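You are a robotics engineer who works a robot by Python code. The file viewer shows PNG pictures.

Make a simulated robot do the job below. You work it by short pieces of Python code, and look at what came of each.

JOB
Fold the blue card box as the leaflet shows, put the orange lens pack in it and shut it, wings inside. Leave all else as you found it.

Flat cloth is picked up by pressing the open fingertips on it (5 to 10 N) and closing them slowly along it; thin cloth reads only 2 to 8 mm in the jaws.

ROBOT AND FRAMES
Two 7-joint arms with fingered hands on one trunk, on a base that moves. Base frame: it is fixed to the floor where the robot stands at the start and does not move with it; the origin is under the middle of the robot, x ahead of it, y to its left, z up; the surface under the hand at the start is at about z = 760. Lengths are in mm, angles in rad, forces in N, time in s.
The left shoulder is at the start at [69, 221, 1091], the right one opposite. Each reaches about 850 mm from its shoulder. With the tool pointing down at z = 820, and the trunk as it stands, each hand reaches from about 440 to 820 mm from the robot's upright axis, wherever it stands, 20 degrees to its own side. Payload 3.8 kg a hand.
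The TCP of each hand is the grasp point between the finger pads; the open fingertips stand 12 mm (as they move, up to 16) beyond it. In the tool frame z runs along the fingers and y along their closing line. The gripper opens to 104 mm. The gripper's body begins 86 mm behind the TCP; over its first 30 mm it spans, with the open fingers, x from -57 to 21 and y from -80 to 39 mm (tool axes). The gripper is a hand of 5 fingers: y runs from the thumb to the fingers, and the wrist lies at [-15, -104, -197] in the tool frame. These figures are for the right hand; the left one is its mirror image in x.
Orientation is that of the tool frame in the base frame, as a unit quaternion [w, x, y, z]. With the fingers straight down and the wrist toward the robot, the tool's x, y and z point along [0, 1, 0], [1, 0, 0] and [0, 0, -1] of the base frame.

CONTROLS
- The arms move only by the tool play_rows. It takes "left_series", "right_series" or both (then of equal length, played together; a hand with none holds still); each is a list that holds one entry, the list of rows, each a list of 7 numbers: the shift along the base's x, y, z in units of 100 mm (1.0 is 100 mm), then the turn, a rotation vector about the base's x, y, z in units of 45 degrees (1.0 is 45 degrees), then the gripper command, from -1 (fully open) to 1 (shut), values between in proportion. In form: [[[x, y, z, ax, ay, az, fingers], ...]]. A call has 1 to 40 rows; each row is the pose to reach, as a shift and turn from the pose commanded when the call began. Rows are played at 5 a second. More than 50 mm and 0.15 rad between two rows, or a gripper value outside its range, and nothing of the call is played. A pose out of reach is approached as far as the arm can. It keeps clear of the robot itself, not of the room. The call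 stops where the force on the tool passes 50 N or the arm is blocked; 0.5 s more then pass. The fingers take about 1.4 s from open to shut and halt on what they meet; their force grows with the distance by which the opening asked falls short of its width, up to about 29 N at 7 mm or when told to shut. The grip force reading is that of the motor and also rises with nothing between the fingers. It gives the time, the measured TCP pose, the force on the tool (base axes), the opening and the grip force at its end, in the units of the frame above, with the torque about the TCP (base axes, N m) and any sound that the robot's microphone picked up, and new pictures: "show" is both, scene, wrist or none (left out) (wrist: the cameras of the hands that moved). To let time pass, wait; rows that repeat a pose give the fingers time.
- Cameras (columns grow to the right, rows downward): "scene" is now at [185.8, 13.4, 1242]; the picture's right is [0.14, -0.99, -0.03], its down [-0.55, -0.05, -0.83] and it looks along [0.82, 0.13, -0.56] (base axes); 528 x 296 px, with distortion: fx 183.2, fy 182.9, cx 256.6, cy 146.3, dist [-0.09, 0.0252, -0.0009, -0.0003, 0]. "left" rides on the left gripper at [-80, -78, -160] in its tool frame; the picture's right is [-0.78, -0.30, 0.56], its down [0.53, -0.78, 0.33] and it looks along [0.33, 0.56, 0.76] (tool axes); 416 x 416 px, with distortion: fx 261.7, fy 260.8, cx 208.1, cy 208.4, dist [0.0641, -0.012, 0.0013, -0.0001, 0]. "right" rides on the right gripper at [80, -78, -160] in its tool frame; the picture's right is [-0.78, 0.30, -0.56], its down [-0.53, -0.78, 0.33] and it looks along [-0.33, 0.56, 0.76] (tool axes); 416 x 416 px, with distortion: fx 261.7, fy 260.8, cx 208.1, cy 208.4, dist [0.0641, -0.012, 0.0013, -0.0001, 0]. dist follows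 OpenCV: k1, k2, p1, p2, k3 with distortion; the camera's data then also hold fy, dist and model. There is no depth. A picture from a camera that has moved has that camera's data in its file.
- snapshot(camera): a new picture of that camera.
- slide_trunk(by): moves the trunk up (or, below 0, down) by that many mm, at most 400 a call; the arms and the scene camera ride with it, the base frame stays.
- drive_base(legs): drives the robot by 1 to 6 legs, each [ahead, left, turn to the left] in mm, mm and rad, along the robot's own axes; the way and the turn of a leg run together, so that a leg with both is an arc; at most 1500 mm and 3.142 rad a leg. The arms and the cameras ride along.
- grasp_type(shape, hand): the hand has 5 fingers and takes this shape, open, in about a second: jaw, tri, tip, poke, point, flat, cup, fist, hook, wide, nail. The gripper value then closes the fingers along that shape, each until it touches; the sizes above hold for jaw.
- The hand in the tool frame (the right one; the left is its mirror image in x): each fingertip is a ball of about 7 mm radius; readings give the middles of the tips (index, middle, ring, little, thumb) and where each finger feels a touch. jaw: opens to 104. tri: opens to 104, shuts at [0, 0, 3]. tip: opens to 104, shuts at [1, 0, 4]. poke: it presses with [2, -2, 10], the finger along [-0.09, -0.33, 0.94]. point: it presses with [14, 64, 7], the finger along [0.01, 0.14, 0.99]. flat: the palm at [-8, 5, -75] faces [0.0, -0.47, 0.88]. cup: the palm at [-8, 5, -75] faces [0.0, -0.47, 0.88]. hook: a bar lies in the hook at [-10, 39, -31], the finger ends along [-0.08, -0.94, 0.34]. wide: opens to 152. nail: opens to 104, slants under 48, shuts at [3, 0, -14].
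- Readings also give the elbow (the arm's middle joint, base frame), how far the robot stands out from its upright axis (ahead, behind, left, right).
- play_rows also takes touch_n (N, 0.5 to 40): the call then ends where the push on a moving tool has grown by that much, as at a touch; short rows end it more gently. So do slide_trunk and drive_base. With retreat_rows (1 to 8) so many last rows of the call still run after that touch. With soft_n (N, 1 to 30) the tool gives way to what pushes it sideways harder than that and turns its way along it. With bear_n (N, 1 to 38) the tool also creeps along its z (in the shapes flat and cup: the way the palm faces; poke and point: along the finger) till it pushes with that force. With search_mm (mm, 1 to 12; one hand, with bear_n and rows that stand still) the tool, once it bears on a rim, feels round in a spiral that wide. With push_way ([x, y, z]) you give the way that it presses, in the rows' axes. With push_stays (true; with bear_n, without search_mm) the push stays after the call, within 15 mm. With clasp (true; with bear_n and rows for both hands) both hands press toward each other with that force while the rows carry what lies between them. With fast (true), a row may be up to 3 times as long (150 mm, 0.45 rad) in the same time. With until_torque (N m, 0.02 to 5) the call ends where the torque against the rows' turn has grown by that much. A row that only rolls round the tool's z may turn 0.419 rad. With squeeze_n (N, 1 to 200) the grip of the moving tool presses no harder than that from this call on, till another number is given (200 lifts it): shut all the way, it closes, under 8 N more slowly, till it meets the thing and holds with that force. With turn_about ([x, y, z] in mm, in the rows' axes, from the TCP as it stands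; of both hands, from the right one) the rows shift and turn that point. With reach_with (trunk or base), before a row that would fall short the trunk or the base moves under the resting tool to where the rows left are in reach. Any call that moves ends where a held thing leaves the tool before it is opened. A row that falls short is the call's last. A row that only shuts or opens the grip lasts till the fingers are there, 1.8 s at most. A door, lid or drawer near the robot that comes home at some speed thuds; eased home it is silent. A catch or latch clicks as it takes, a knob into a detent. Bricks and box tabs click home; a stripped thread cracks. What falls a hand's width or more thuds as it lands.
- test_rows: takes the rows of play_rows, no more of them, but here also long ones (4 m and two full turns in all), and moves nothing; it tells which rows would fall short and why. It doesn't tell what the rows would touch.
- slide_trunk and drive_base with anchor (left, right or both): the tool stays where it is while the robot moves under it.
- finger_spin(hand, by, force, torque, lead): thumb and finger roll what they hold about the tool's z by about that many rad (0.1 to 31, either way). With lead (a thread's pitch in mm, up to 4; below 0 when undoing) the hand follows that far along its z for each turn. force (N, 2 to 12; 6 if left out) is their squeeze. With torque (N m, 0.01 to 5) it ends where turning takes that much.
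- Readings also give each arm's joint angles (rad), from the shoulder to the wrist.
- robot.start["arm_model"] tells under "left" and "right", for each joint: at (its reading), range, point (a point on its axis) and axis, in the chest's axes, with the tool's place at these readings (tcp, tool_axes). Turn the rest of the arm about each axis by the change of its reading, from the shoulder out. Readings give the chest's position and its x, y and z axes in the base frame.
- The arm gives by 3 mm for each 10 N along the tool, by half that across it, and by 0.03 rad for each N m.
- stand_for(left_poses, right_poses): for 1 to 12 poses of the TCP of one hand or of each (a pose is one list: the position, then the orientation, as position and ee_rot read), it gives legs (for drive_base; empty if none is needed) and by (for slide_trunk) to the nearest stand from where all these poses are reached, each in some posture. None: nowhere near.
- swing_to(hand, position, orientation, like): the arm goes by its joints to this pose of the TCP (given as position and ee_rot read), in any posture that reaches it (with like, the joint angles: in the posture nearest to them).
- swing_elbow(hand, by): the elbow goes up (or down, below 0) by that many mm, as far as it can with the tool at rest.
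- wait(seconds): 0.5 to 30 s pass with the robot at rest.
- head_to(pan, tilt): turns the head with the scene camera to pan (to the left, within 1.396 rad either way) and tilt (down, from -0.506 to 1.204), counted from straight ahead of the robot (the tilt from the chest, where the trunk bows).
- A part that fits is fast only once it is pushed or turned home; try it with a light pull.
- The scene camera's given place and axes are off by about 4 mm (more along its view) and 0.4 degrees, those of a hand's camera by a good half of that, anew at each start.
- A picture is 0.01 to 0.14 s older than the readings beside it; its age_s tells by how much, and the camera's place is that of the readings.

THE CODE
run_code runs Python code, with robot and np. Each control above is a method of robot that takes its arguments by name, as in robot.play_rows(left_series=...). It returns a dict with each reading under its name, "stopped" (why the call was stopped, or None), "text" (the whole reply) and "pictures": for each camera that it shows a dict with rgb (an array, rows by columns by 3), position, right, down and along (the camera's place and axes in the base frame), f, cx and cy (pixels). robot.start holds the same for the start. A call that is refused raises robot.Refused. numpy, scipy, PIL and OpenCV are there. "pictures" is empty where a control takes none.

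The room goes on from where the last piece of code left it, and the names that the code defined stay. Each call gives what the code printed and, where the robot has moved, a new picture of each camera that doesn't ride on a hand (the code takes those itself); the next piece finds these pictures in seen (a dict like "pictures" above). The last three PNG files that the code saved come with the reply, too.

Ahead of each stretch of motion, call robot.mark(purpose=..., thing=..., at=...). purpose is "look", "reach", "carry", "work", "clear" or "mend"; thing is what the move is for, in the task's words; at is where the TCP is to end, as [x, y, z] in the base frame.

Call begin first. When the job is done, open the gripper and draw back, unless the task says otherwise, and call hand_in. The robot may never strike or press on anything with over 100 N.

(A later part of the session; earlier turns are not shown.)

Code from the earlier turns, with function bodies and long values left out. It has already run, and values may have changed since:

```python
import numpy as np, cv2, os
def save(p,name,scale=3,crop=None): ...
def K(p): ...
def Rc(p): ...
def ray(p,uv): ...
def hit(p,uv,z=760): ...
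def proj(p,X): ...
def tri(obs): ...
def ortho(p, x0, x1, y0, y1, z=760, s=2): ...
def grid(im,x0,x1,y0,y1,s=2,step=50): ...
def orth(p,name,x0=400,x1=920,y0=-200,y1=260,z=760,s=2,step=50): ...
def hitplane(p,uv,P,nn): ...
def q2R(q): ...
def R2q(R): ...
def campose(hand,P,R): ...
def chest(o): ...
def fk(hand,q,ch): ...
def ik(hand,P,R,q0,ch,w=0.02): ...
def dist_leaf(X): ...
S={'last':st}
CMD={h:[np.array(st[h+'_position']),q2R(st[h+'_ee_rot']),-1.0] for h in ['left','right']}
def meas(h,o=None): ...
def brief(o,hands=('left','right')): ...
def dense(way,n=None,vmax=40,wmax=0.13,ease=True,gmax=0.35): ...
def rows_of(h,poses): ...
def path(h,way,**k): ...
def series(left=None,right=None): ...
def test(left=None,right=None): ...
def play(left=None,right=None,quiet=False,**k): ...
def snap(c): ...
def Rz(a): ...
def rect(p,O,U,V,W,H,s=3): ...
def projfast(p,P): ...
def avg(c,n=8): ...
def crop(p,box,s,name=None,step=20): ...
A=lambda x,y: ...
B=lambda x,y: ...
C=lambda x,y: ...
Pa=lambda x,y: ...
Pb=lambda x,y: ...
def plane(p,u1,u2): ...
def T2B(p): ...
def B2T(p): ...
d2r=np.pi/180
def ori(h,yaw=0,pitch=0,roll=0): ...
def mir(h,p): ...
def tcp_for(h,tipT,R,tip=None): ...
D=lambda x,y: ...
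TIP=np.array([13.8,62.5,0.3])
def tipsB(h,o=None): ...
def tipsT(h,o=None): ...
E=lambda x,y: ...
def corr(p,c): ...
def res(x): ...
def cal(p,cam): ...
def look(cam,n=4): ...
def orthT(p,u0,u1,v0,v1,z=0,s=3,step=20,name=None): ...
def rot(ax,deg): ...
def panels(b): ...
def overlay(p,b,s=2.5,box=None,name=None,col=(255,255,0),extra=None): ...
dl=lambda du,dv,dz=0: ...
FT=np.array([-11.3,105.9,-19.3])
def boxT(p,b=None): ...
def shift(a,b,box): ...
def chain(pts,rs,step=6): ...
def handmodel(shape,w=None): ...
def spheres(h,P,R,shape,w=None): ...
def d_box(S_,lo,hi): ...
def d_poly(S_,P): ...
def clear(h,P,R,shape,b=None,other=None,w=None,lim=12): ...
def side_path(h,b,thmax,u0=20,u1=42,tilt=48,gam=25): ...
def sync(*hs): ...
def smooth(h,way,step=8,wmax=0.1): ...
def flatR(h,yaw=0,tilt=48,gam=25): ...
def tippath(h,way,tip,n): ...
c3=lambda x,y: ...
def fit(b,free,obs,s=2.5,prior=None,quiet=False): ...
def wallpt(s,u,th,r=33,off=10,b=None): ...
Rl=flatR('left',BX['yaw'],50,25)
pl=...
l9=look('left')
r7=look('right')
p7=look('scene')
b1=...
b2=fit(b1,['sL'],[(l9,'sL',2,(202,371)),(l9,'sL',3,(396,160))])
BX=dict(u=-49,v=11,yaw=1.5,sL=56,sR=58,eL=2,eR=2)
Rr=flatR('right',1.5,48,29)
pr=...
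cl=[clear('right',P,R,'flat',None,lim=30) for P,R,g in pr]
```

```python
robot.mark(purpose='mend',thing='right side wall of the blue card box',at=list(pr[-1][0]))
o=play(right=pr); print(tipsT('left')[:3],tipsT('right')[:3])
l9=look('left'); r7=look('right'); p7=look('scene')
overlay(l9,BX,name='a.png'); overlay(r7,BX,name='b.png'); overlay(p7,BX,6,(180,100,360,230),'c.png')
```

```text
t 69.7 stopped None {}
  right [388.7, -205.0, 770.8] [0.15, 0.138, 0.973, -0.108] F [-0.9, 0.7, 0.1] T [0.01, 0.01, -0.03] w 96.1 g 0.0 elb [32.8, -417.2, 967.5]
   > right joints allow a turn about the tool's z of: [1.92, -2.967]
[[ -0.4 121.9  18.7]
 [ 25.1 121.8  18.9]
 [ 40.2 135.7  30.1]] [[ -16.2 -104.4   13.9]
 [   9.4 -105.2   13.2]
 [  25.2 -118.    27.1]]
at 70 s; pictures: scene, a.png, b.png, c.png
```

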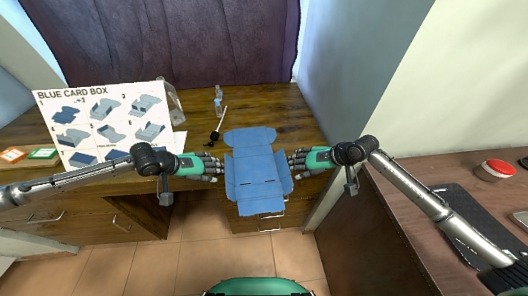

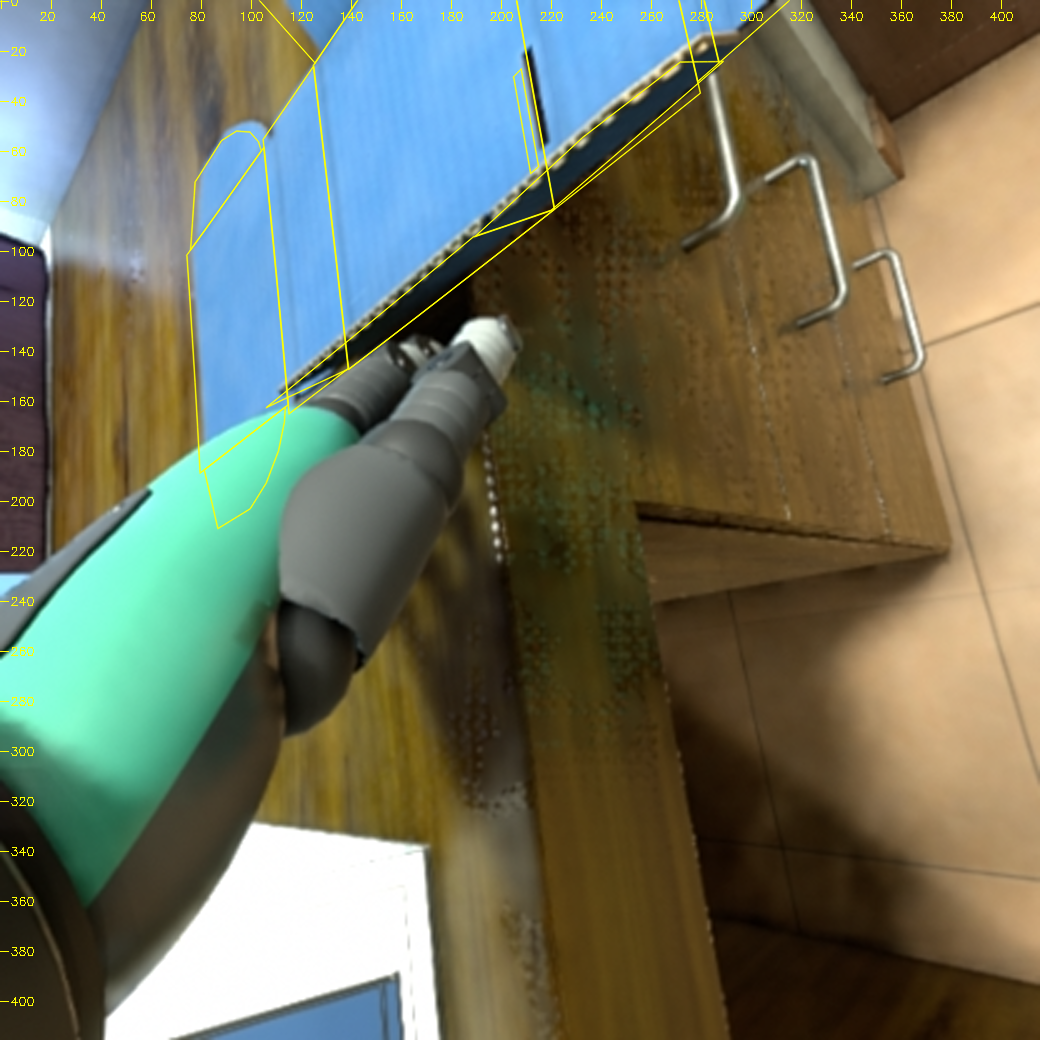

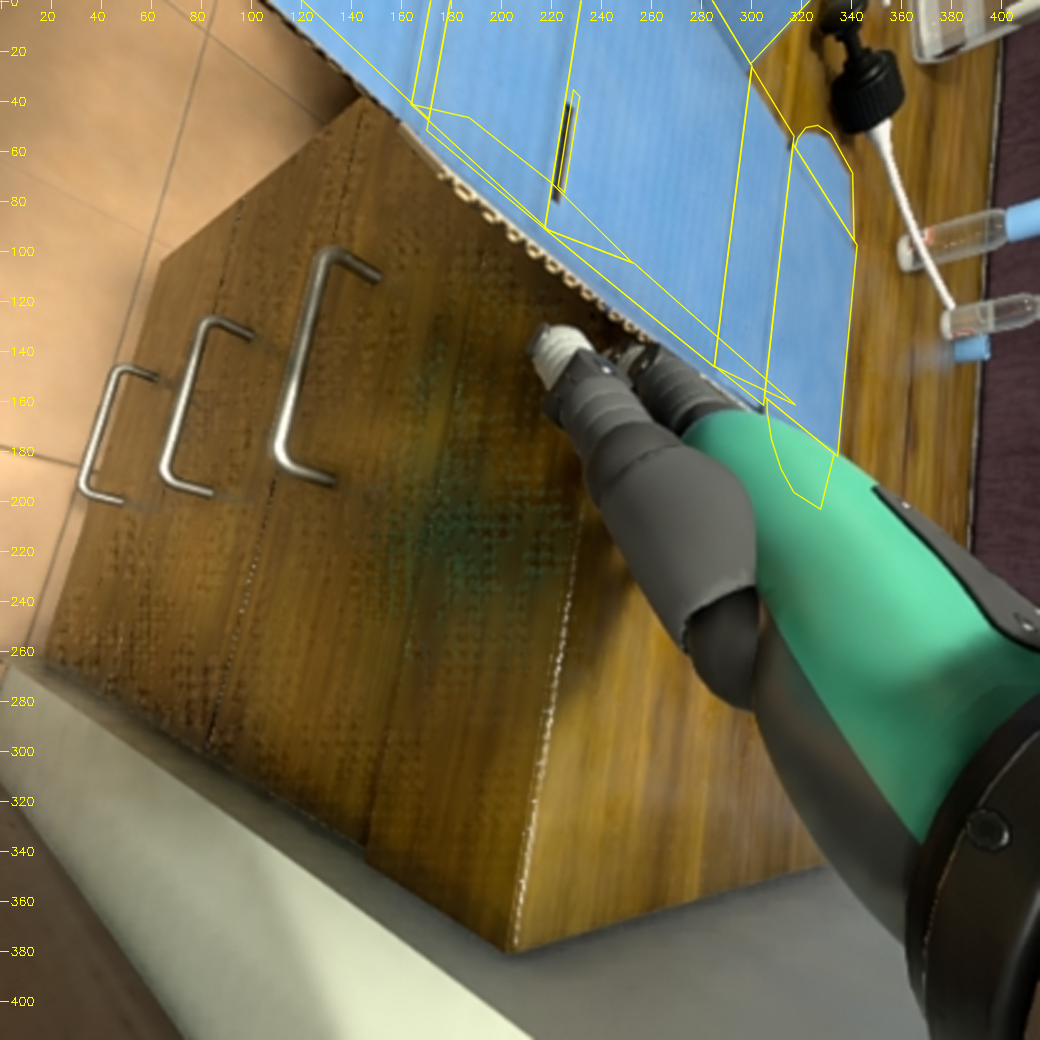

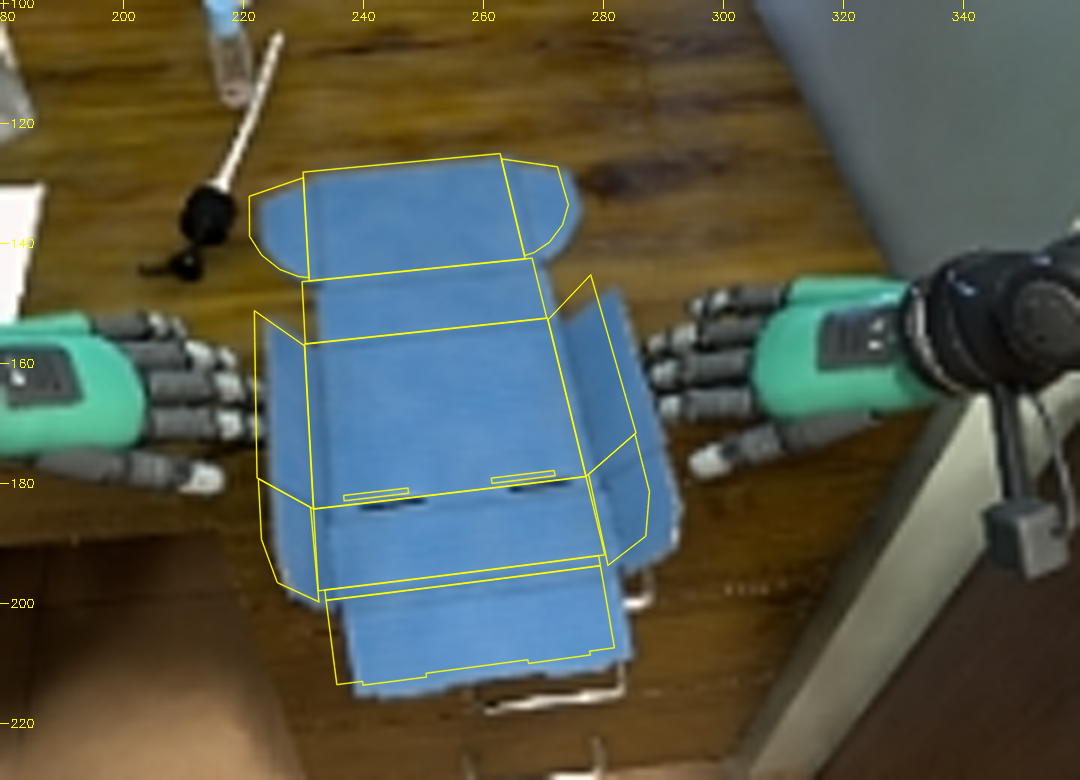

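```python
b1=fit(dict(BX,sR=45),['u','v','yaw','sR'],[(r7,'slotR',0,(566,102)),(r7,'slotR',3,(551,201)),(r7,'eR',3,(444,175)),(r7,'sR',(2,3),(620,320)),(r7,'base',2,(748,66)),(r7,'i',(11,0),(310,42)),(r7,'l',2,(855,245))])
b2=fit(dict(BX,sL=53),['u','v','yaw','sL'],[(l9,'slotL',0,(531,46)),(l9,'eL',3,(700,37)),(l9,'sL',2,(279,391)),(l9,'base',1,(316,60)),(l9,'sL',(2,3),(420,268))])
BX=dict(u=(b1['u']+b2['u'])/2,v=(b1['v']+b2['v'])/2,yaw=(b1['yaw']+b2['yaw'])/2,sL=b2['sL'],sR=b1['sR'],eL=2,eR=2); print(BX)
sync('left','right')
def oriB(h,yaw=0,pitch=0,roll=0,b=None): return Rz((b or BX)['yaw']*d2r)*ori(h,yaw,pitch,roll)
RP={h:oriB(h,35,-10,0) for h in('left','right')}; SG={'left':1,'right':-1}
UP=76
mv={}
for h in RP:
    P1=tcp_for(h,boxT((UP-8,SG[h]*(77.5+62),58)),RP[h]); P,R,g=CMD[h]
    mv[h]=path(h,[(P+dl(0,SG[h]*12,22),R,g),(P1,RP[h],g)],n=7)
    print(h,[clear(h,P,R,'flat',BX,lim=14) for P,R,g in mv[h]],'||',clear(h,P1,RP[h],'point',BX,lim=20))
t=test(**mv)
```

```text
{'u': -51.8, 'v': 4.5, 'yaw': 2.5, 'sL': 56, 'sR': 46.0, 'eL': 2, 'eR': 2} res [0.0, -0.2, 0.3, -0.2, 0.2, -0.2, 0.3, -0.4, 0.7, -0.3, -0.1, -0.4]
{'u': -53.9, 'v': 6.9, 'yaw': 1.3, 'sL': 54.3, 'sR': 58, 'eL': 2, 'eR': 2} res [-0.3, 0.5, -0.3, -1.0, -2.2, 1.8, 0.8, -4.2, -1.6]
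{'u': -52.849999999999994, 'v': 5.7, 'yaw': 1.9, 'sL': 54.3, 'sR': 46.0, 'eL': 2, 'eR': 2}
left ['', '', '', '', '', '', ''] || 
right ['i-sR:3.5 m-sR:4.1', 'i-sR:5.8', '', '', '', 'wrist-wall:13.3', 'wrist-wall:12.6'] || wrist-wall:12.6
every row is in reach
left fingertips at the last pose, as now bent (base frame): [[433.0, 132.0, 837.0], [452.0, 149.0, 830.0], [455.0, 172.0, 836.0], [447.0, 201.0, 853.0], [390.0, 123.0, 865.0]]
right fingertips at the last pose, as now bent (base frame): [[467.0, -105.0, 837.0], [488.0, -115.0, 829.0], [499.0, -137.0, 836.0], [499.0, -167.0, 852.0], [422.0, -108.0, 865.0]]
at 70 s; pictures: scene
```

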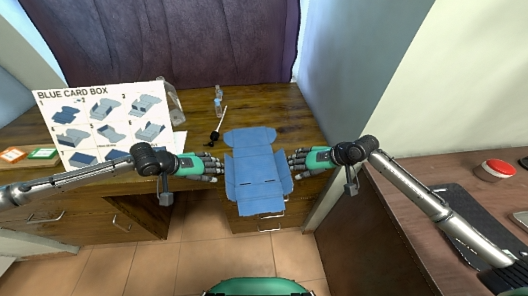

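```python
RP={h:oriB(h,25,-10,0) for h in('left','right')}
mv={}
for h in RP:
    P1=tcp_for(h,boxT((UP-12,SG[h]*(77.5+60),58)),RP[h]); P,R,g=CMD[h]
    mv[h]=path(h,[(P+dl(0,SG[h]*(16 if h=='right' else 6),22),R,g),(P1,RP[h],g)],n=8)
    print(h,[clear(h,P,R,'flat',BX,lim=20) for P,R,g in mv[h]],'||',clear(h,P1,RP[h],'point',BX,lim=30))
t=test(**mv)
if 'every row' in t['text']:
    robot.mark(purpose='reach',thing='side walls of the blue card box',at=list(mv['right'][-1][0]))
    o=play(**mv)
    robot.grasp_type(shape='point',hand='left'); o=robot.grasp_type(shape='point',hand='right'); S['last']=o
    print(tipsT('left')[0],tipsT('right')[0],o['left_fingertips'],o['right_fingertips'])
    l9=look('left'); r7=look('right')
    overlay(l9,BX,name='a.png'); overlay(r7,BX,name='b.png')
```

```text
left ['m-sL:6.4 i-sL:6.7', 'i-sL:7.2 m-sL:8.5', '', '', '', '', '', ''] || 
right ['i-sR:5.7 m-sR:6.3', 'i-sR:8.4', '', '', '', '', '', ''] || 
every row is in reach
left fingertips at the last pose, as now bent (base frame): [[432.0, 136.0, 837.0], [447.0, 156.0, 830.0], [446.0, 179.0, 836.0], [433.0, 206.0, 853.0], [390.0, 119.0, 865.0]]
right fingertips at the last pose, as now bent (base frame): [[466.0, -109.0, 837.0], [486.0, -123.0, 829.0], [492.0, -146.0, 836.0], [487.0, -176.0, 852.0], [422.0, -104.0, 865.0]]
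t 71.7 stopped None {}
  left [340.7, 177.1, 829.8] [-0.071, 0.8, 0.593, -0.05] F [-0.4, -0.2, -0.4] T [-0.03, -0.02, -0.01] w 0.1 g 0.0 elb [79.7, 468.0, 1084.6]
  right [391.1, -172.4, 829.5] [-0.039, 0.475, 0.875, -0.079] F [-0.6, -0.6, -0.7] T [-0.02, -0.03, 0.03] w 96.1 g 0.1 elb [67.1, -379.0, 954.1]
   > left joints allow a turn about the tool's z of: [3.491, -2.269]
   > right joints allow a turn about the tool's z of: [1.396, -2.967]
[  6.9 145.9  58.7] [  16.5 -129.1   59. ] [[-14.1, 62.8, 0.2], [10.4, -7.1, -57.1], [24.6, -10.2, -62.5], [37.2, -9.9, -65.5], [-17.9, 31.4, -26.9]] [[14.5, 62.7, -0.8], [-10.2, -7.1, -54.5], [-25.8, -10.3, -56.8], [-37.9, -10.2, -61.0], [18.1, 33.2, -26.5]]
at 74 s; pictures: scene, a.png, b.png
```

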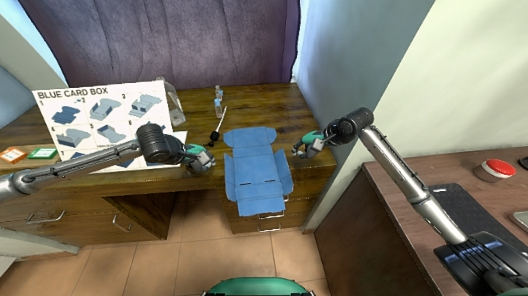

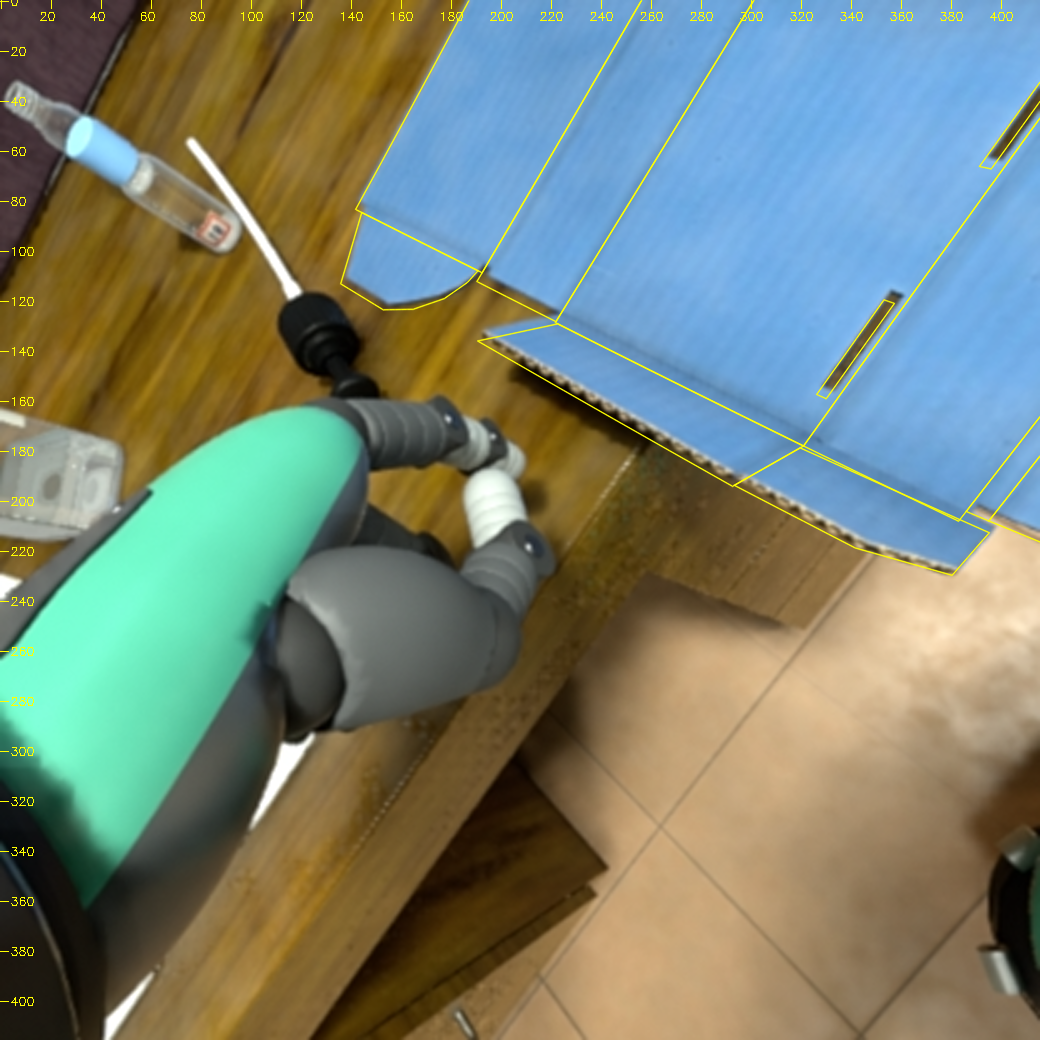

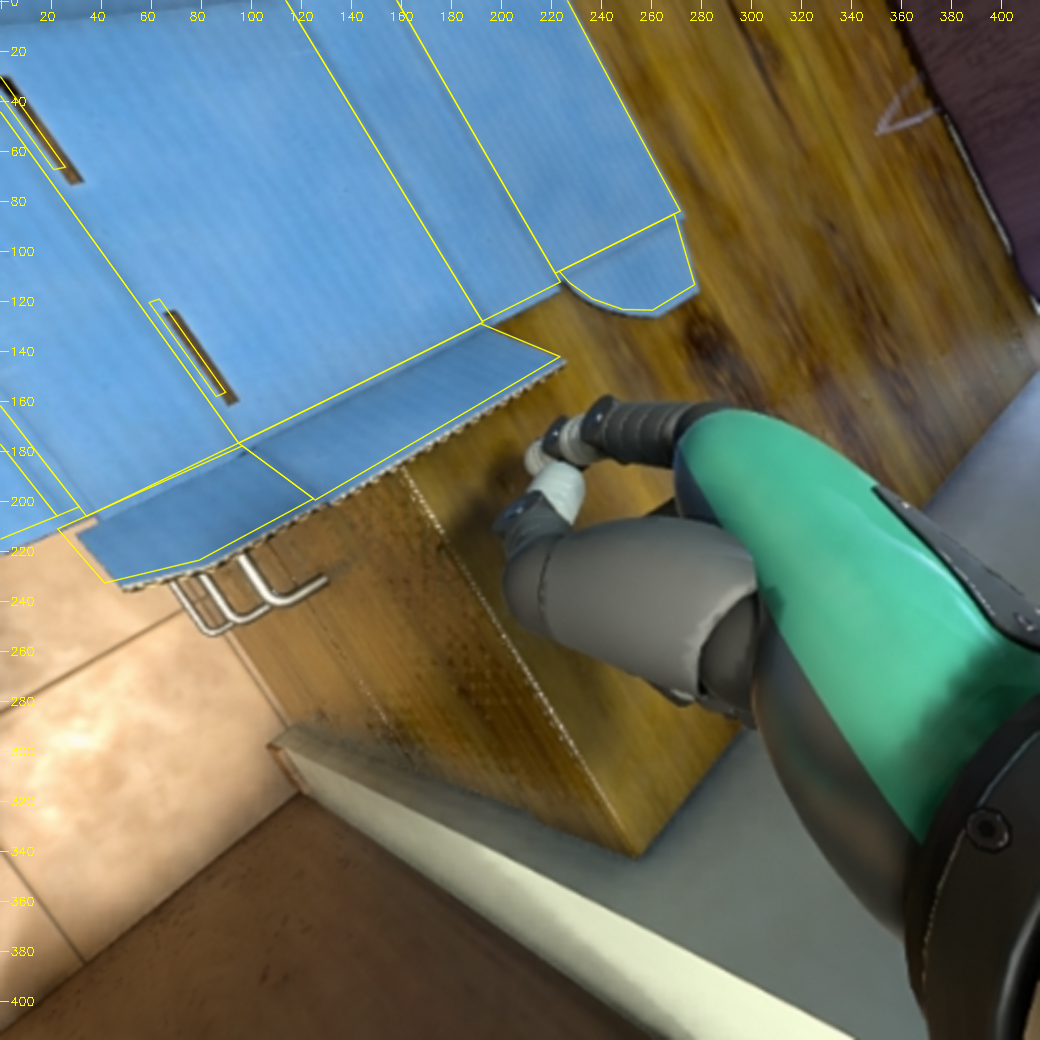

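```python
BX.update(u=-52,v=4.5,sL=56,sR=46)
sync('left','right')
mv={}
for h in ('left','right'):
    s=SG[h]; O_=lambda y:oriB(h,y,-10,0)
    way=[(boxT((68,s*(77.5+54),27)),O_(25)),(boxT((70,s*(77.5+39),25)),O_(26)),(boxT((72,s*(77.5+26),31)),O_(28)),(boxT((73,s*(77.5+13),35)),O_(31)),
         (wallpt(s,74,96,35,4),O_(34)),(wallpt(s,74,113,35,4),O_(38)),(wallpt(s,74,130,35,4),O_(42)),(wallpt(s,74,146,35,4),O_(45))]
    mv[h]=tippath(h,way,TIP,18)
for i in range(0,18,2):
    print(i,clear('right',*mv['right'][i+1][:2],'point',None,spheres('left',*mv['left'][i+1][:2],'point'),lim=20))
print(clear('right',*mv['right'][-1][:2],'point',dict(BX,sL=146,sR=146),lim=20),clear('right',*mv['right'][10][:2],'point',dict(BX,sL=80,sR=80),lim=20))
t=test(**mv)
```

```text
0 
2 
4 i-table:19.2
6 
8 
10 
12 
14 
16 i-table:17.4
i-sR:-4.0 i-table:17.4 i-sR:-1.7
every row is in reach
left fingertips at the last pose, as now bent (base frame): [[419.0, 58.0, 784.0], [386.0, 113.0, 852.0], [393.0, 126.0, 858.0], [401.0, 135.0, 862.0], [395.0, 71.0, 816.0]]
right fingertips at the last pose, as now bent (base frame): [[432.0, -41.0, 786.0], [416.0, -103.0, 852.0], [427.0, -115.0, 853.0], [437.0, -122.0, 857.0], [414.0, -59.0, 816.0]]
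at 74 s; pictures: scene
```

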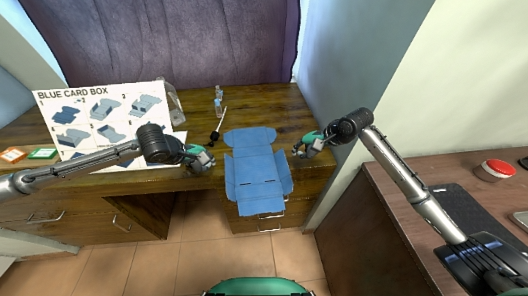

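```python
robot.mark(purpose='work',thing='side walls of the blue card box',at=list(mv['right'][-1][0]))
o=play(left=mv['left']+[mv['left'][-1]]*3,right=mv['right']); print(tipsT('left')[0],tipsT('right')[0])
l9=look('left'); r7=look('right'); bb=dict(BX,sL=146,sR=146)
overlay(l9,bb,name='a.png'); overlay(r7,bb,name='b.png')
```

```text
t 78.3 stopped None {}
  left [377.7, 109.2, 798.8] [-0.074, 0.888, 0.452, -0.036] F [-1.9, 11.6, 6.4] T [-0.13, -0.22, 0.35] w 96.0 g 0.1 elb [133.8, 421.3, 1061.3]
  right [408.1, -102.8, 799.3] [-0.026, 0.324, 0.942, -0.079] F [1.0, -12.2, 6.6] T [0.2, -0.22, -0.36] w 96.2 g 0.0 elb [101.3, -339.4, 949.2]
   > left_mean force: [-2.15, 10.32, 7.86]
   > left_touch: [[-16.5, 64.0, 7.1], -, -, -, -]
   > right_mean force: [1.49, -10.82, 9.32]
   > right_touch: [[17.3, 63.3, 7.0], -, -, -, -]
   > left joints allow a turn about the tool's z of: [2.967, -2.793]
   > right joints allow a turn about the tool's z of: [2.269, -1.745]
[19.6 63.3 28.1] [ 23.8 -51.8  28.6]
at 78 s; pictures: scene, a.png, b.png
```

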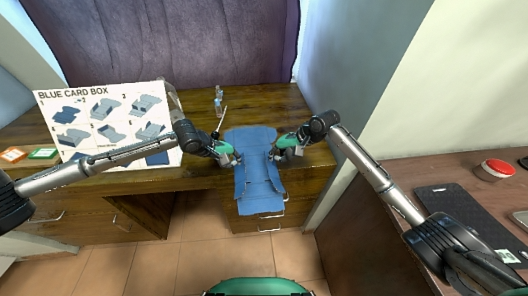

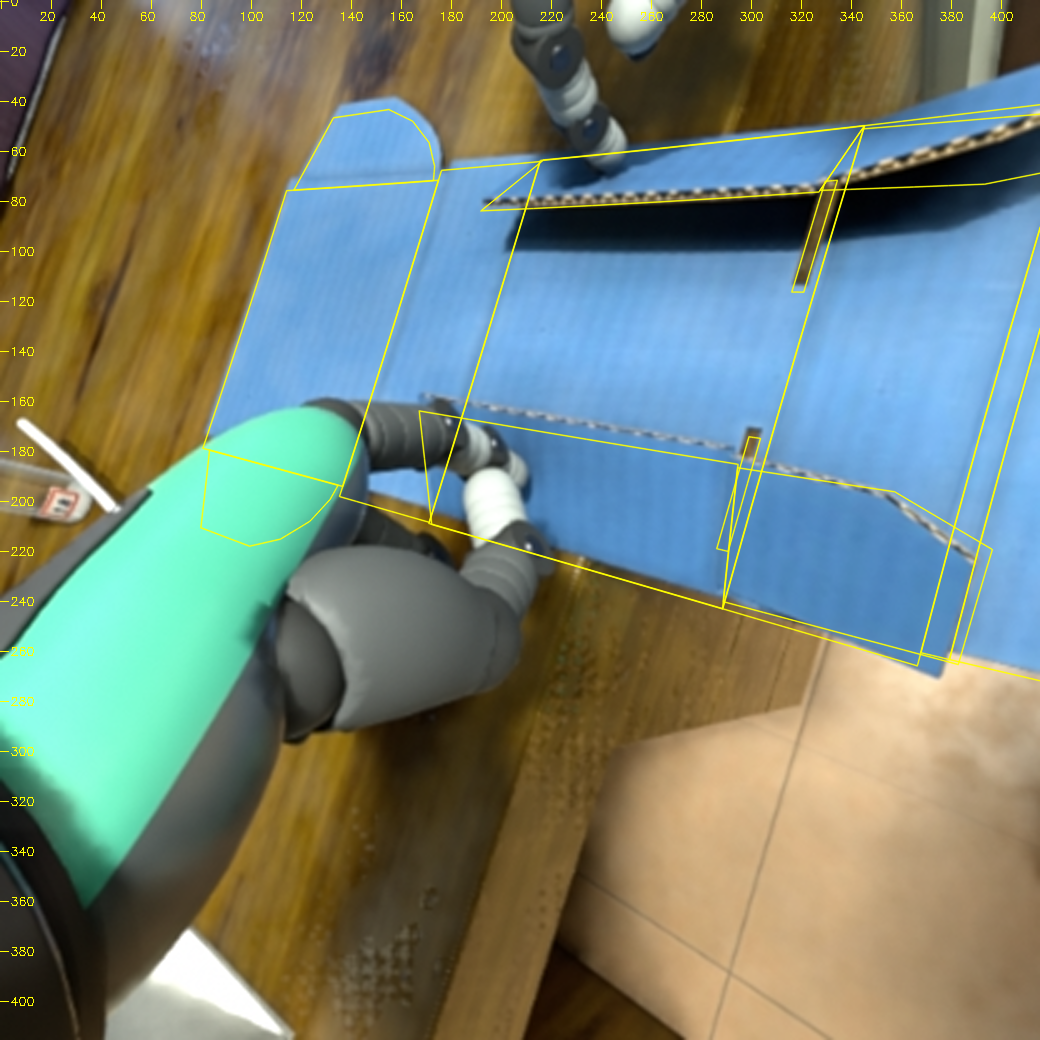

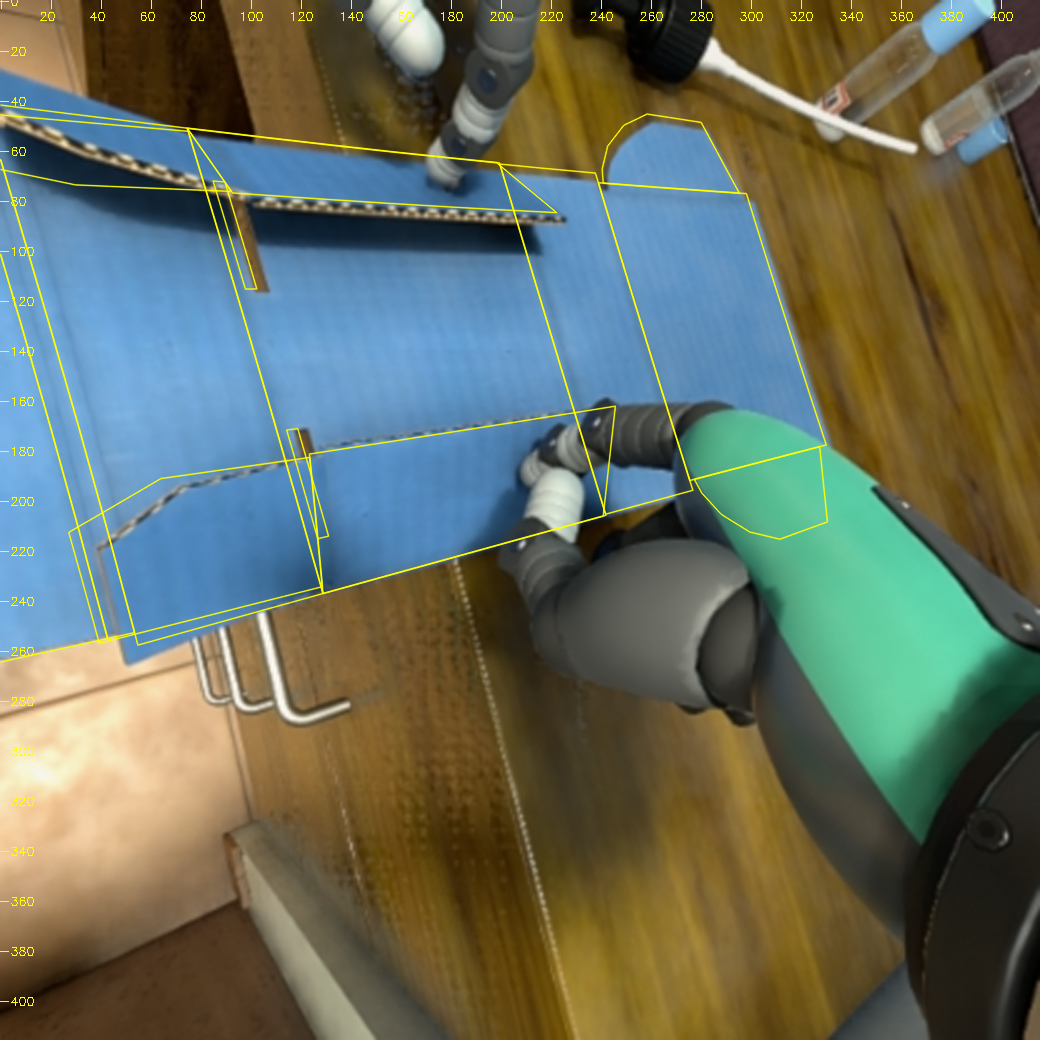

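```python
mv={}
for h in ('left','right'):
    s=SG[h]; O_=lambda y:oriB(h,y,-10,0)
    way=[(wallpt(s,74,128,35,7),O_(42)),(wallpt(s,74,108,35,9),O_(38)),(wallpt(s,72,88,34,10),O_(34)),(wallpt(s,66,66,36,14),O_(30))]
    mv[h]=tippath(h,way,TIP,9)
robot.mark(purpose='clear',thing='side walls of the blue card box',at=list(mv['right'][-1][0]))
o=play(**mv); print(tipsT('left')[0],tipsT('right')[0])
l9=look('left'); r7=look('right'); bb=dict(BX,sL=88,sR=88,eL=0,eR=0)
overlay(l9,bb,name='a.png'); overlay(r7,bb,name='b.png')
```

```text
t 80.8 stopped None {}
  left [351.3, 147.1, 799.6] [-0.072, 0.825, 0.558, -0.05] F [0.2, 0.5, 0.2] T [-0.02, 0.01, 0.0] w 0.0 g 0.0 elb [100.7, 447.9, 1065.9]
  right [392.4, -144.9, 801.0] [-0.039, 0.436, 0.896, -0.078] F [0.0, 0.0, -0.3] T [0.02, 0.01, -0.01] w 0.0 g 0.1 elb [70.2, -366.6, 944.2]
   > left joints allow a turn about the tool's z of: [3.316, -2.443]
   > right joints allow a turn about the tool's z of: [1.92, -2.793]
[ 10.1 111.2  29. ] [ 18.  -98.4  30.4]
at 81 s; pictures: scene, a.png, b.png
```

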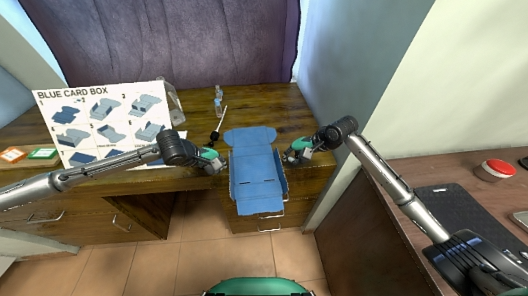

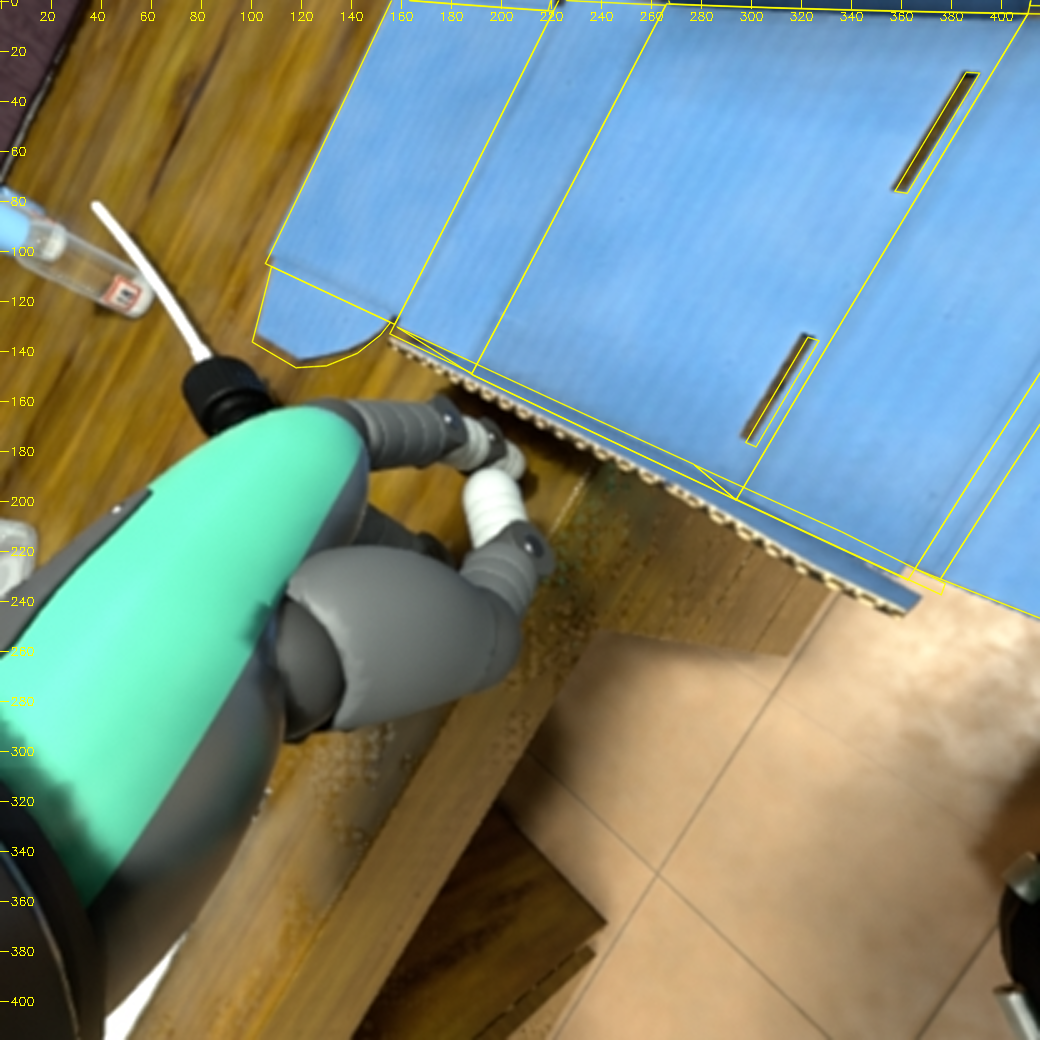

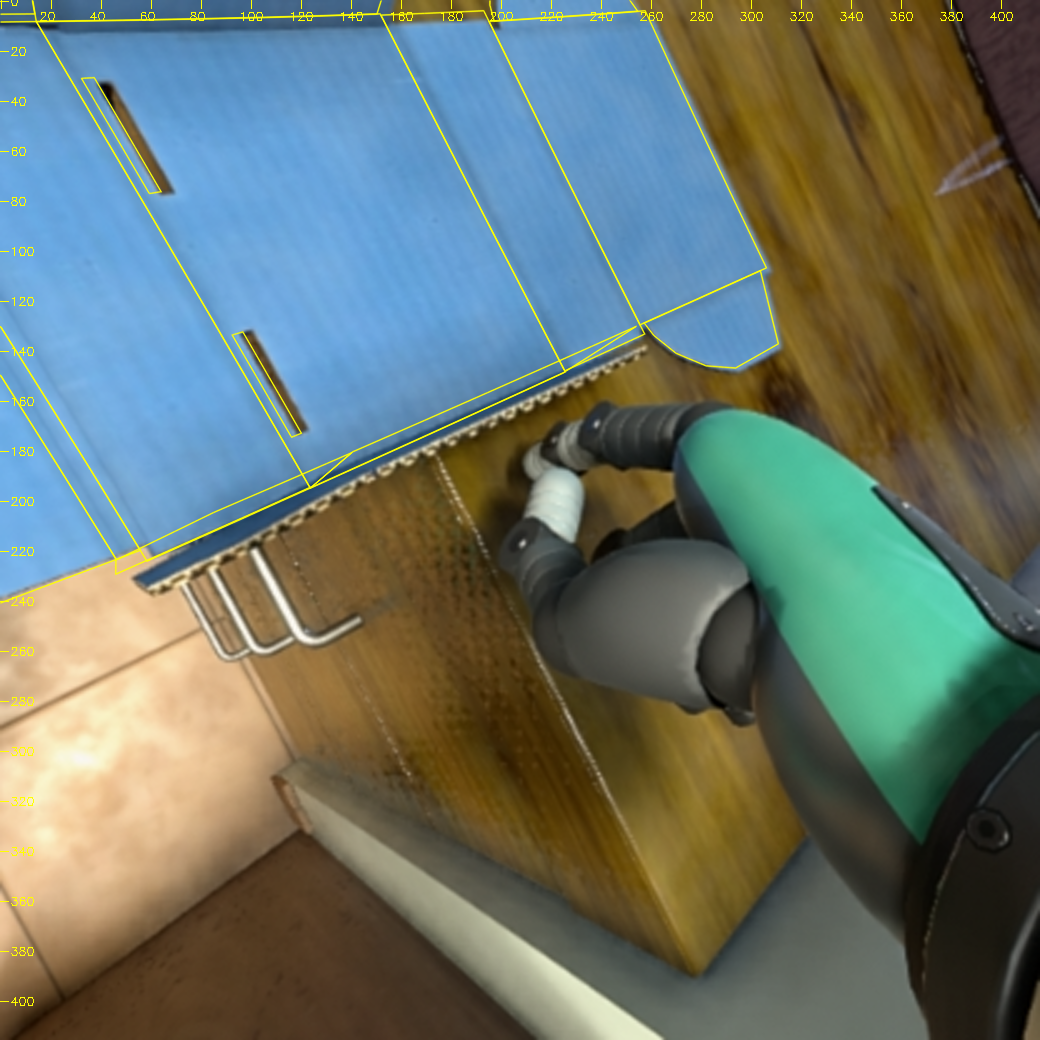

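```python
PICS=[]
def avg(c,n=4):
    ps=[snap(c) for _ in range(n)]; q=dict(ps[0]); q['rgb']=np.mean([x['rgb'] for x in ps],0).round().astype(np.uint8); return q
def look(cam,n=4):
    raw=avg(cam,n); q=cal(raw,cam); q['raw']=raw; PICS.append((S['last']['time'],cam,q)); return q
l9=look('left',8); r7=look('right',8); p7=look('scene',8)
crop(l9,(90,0,416,260),4,'a.png'); crop(r7,(0,0,326,260),4,'b.png'); crop(p7,(200,110,320,230),9,'c.png')
```

```text
at 81 s; pictures: a.png, b.png, c.png
```

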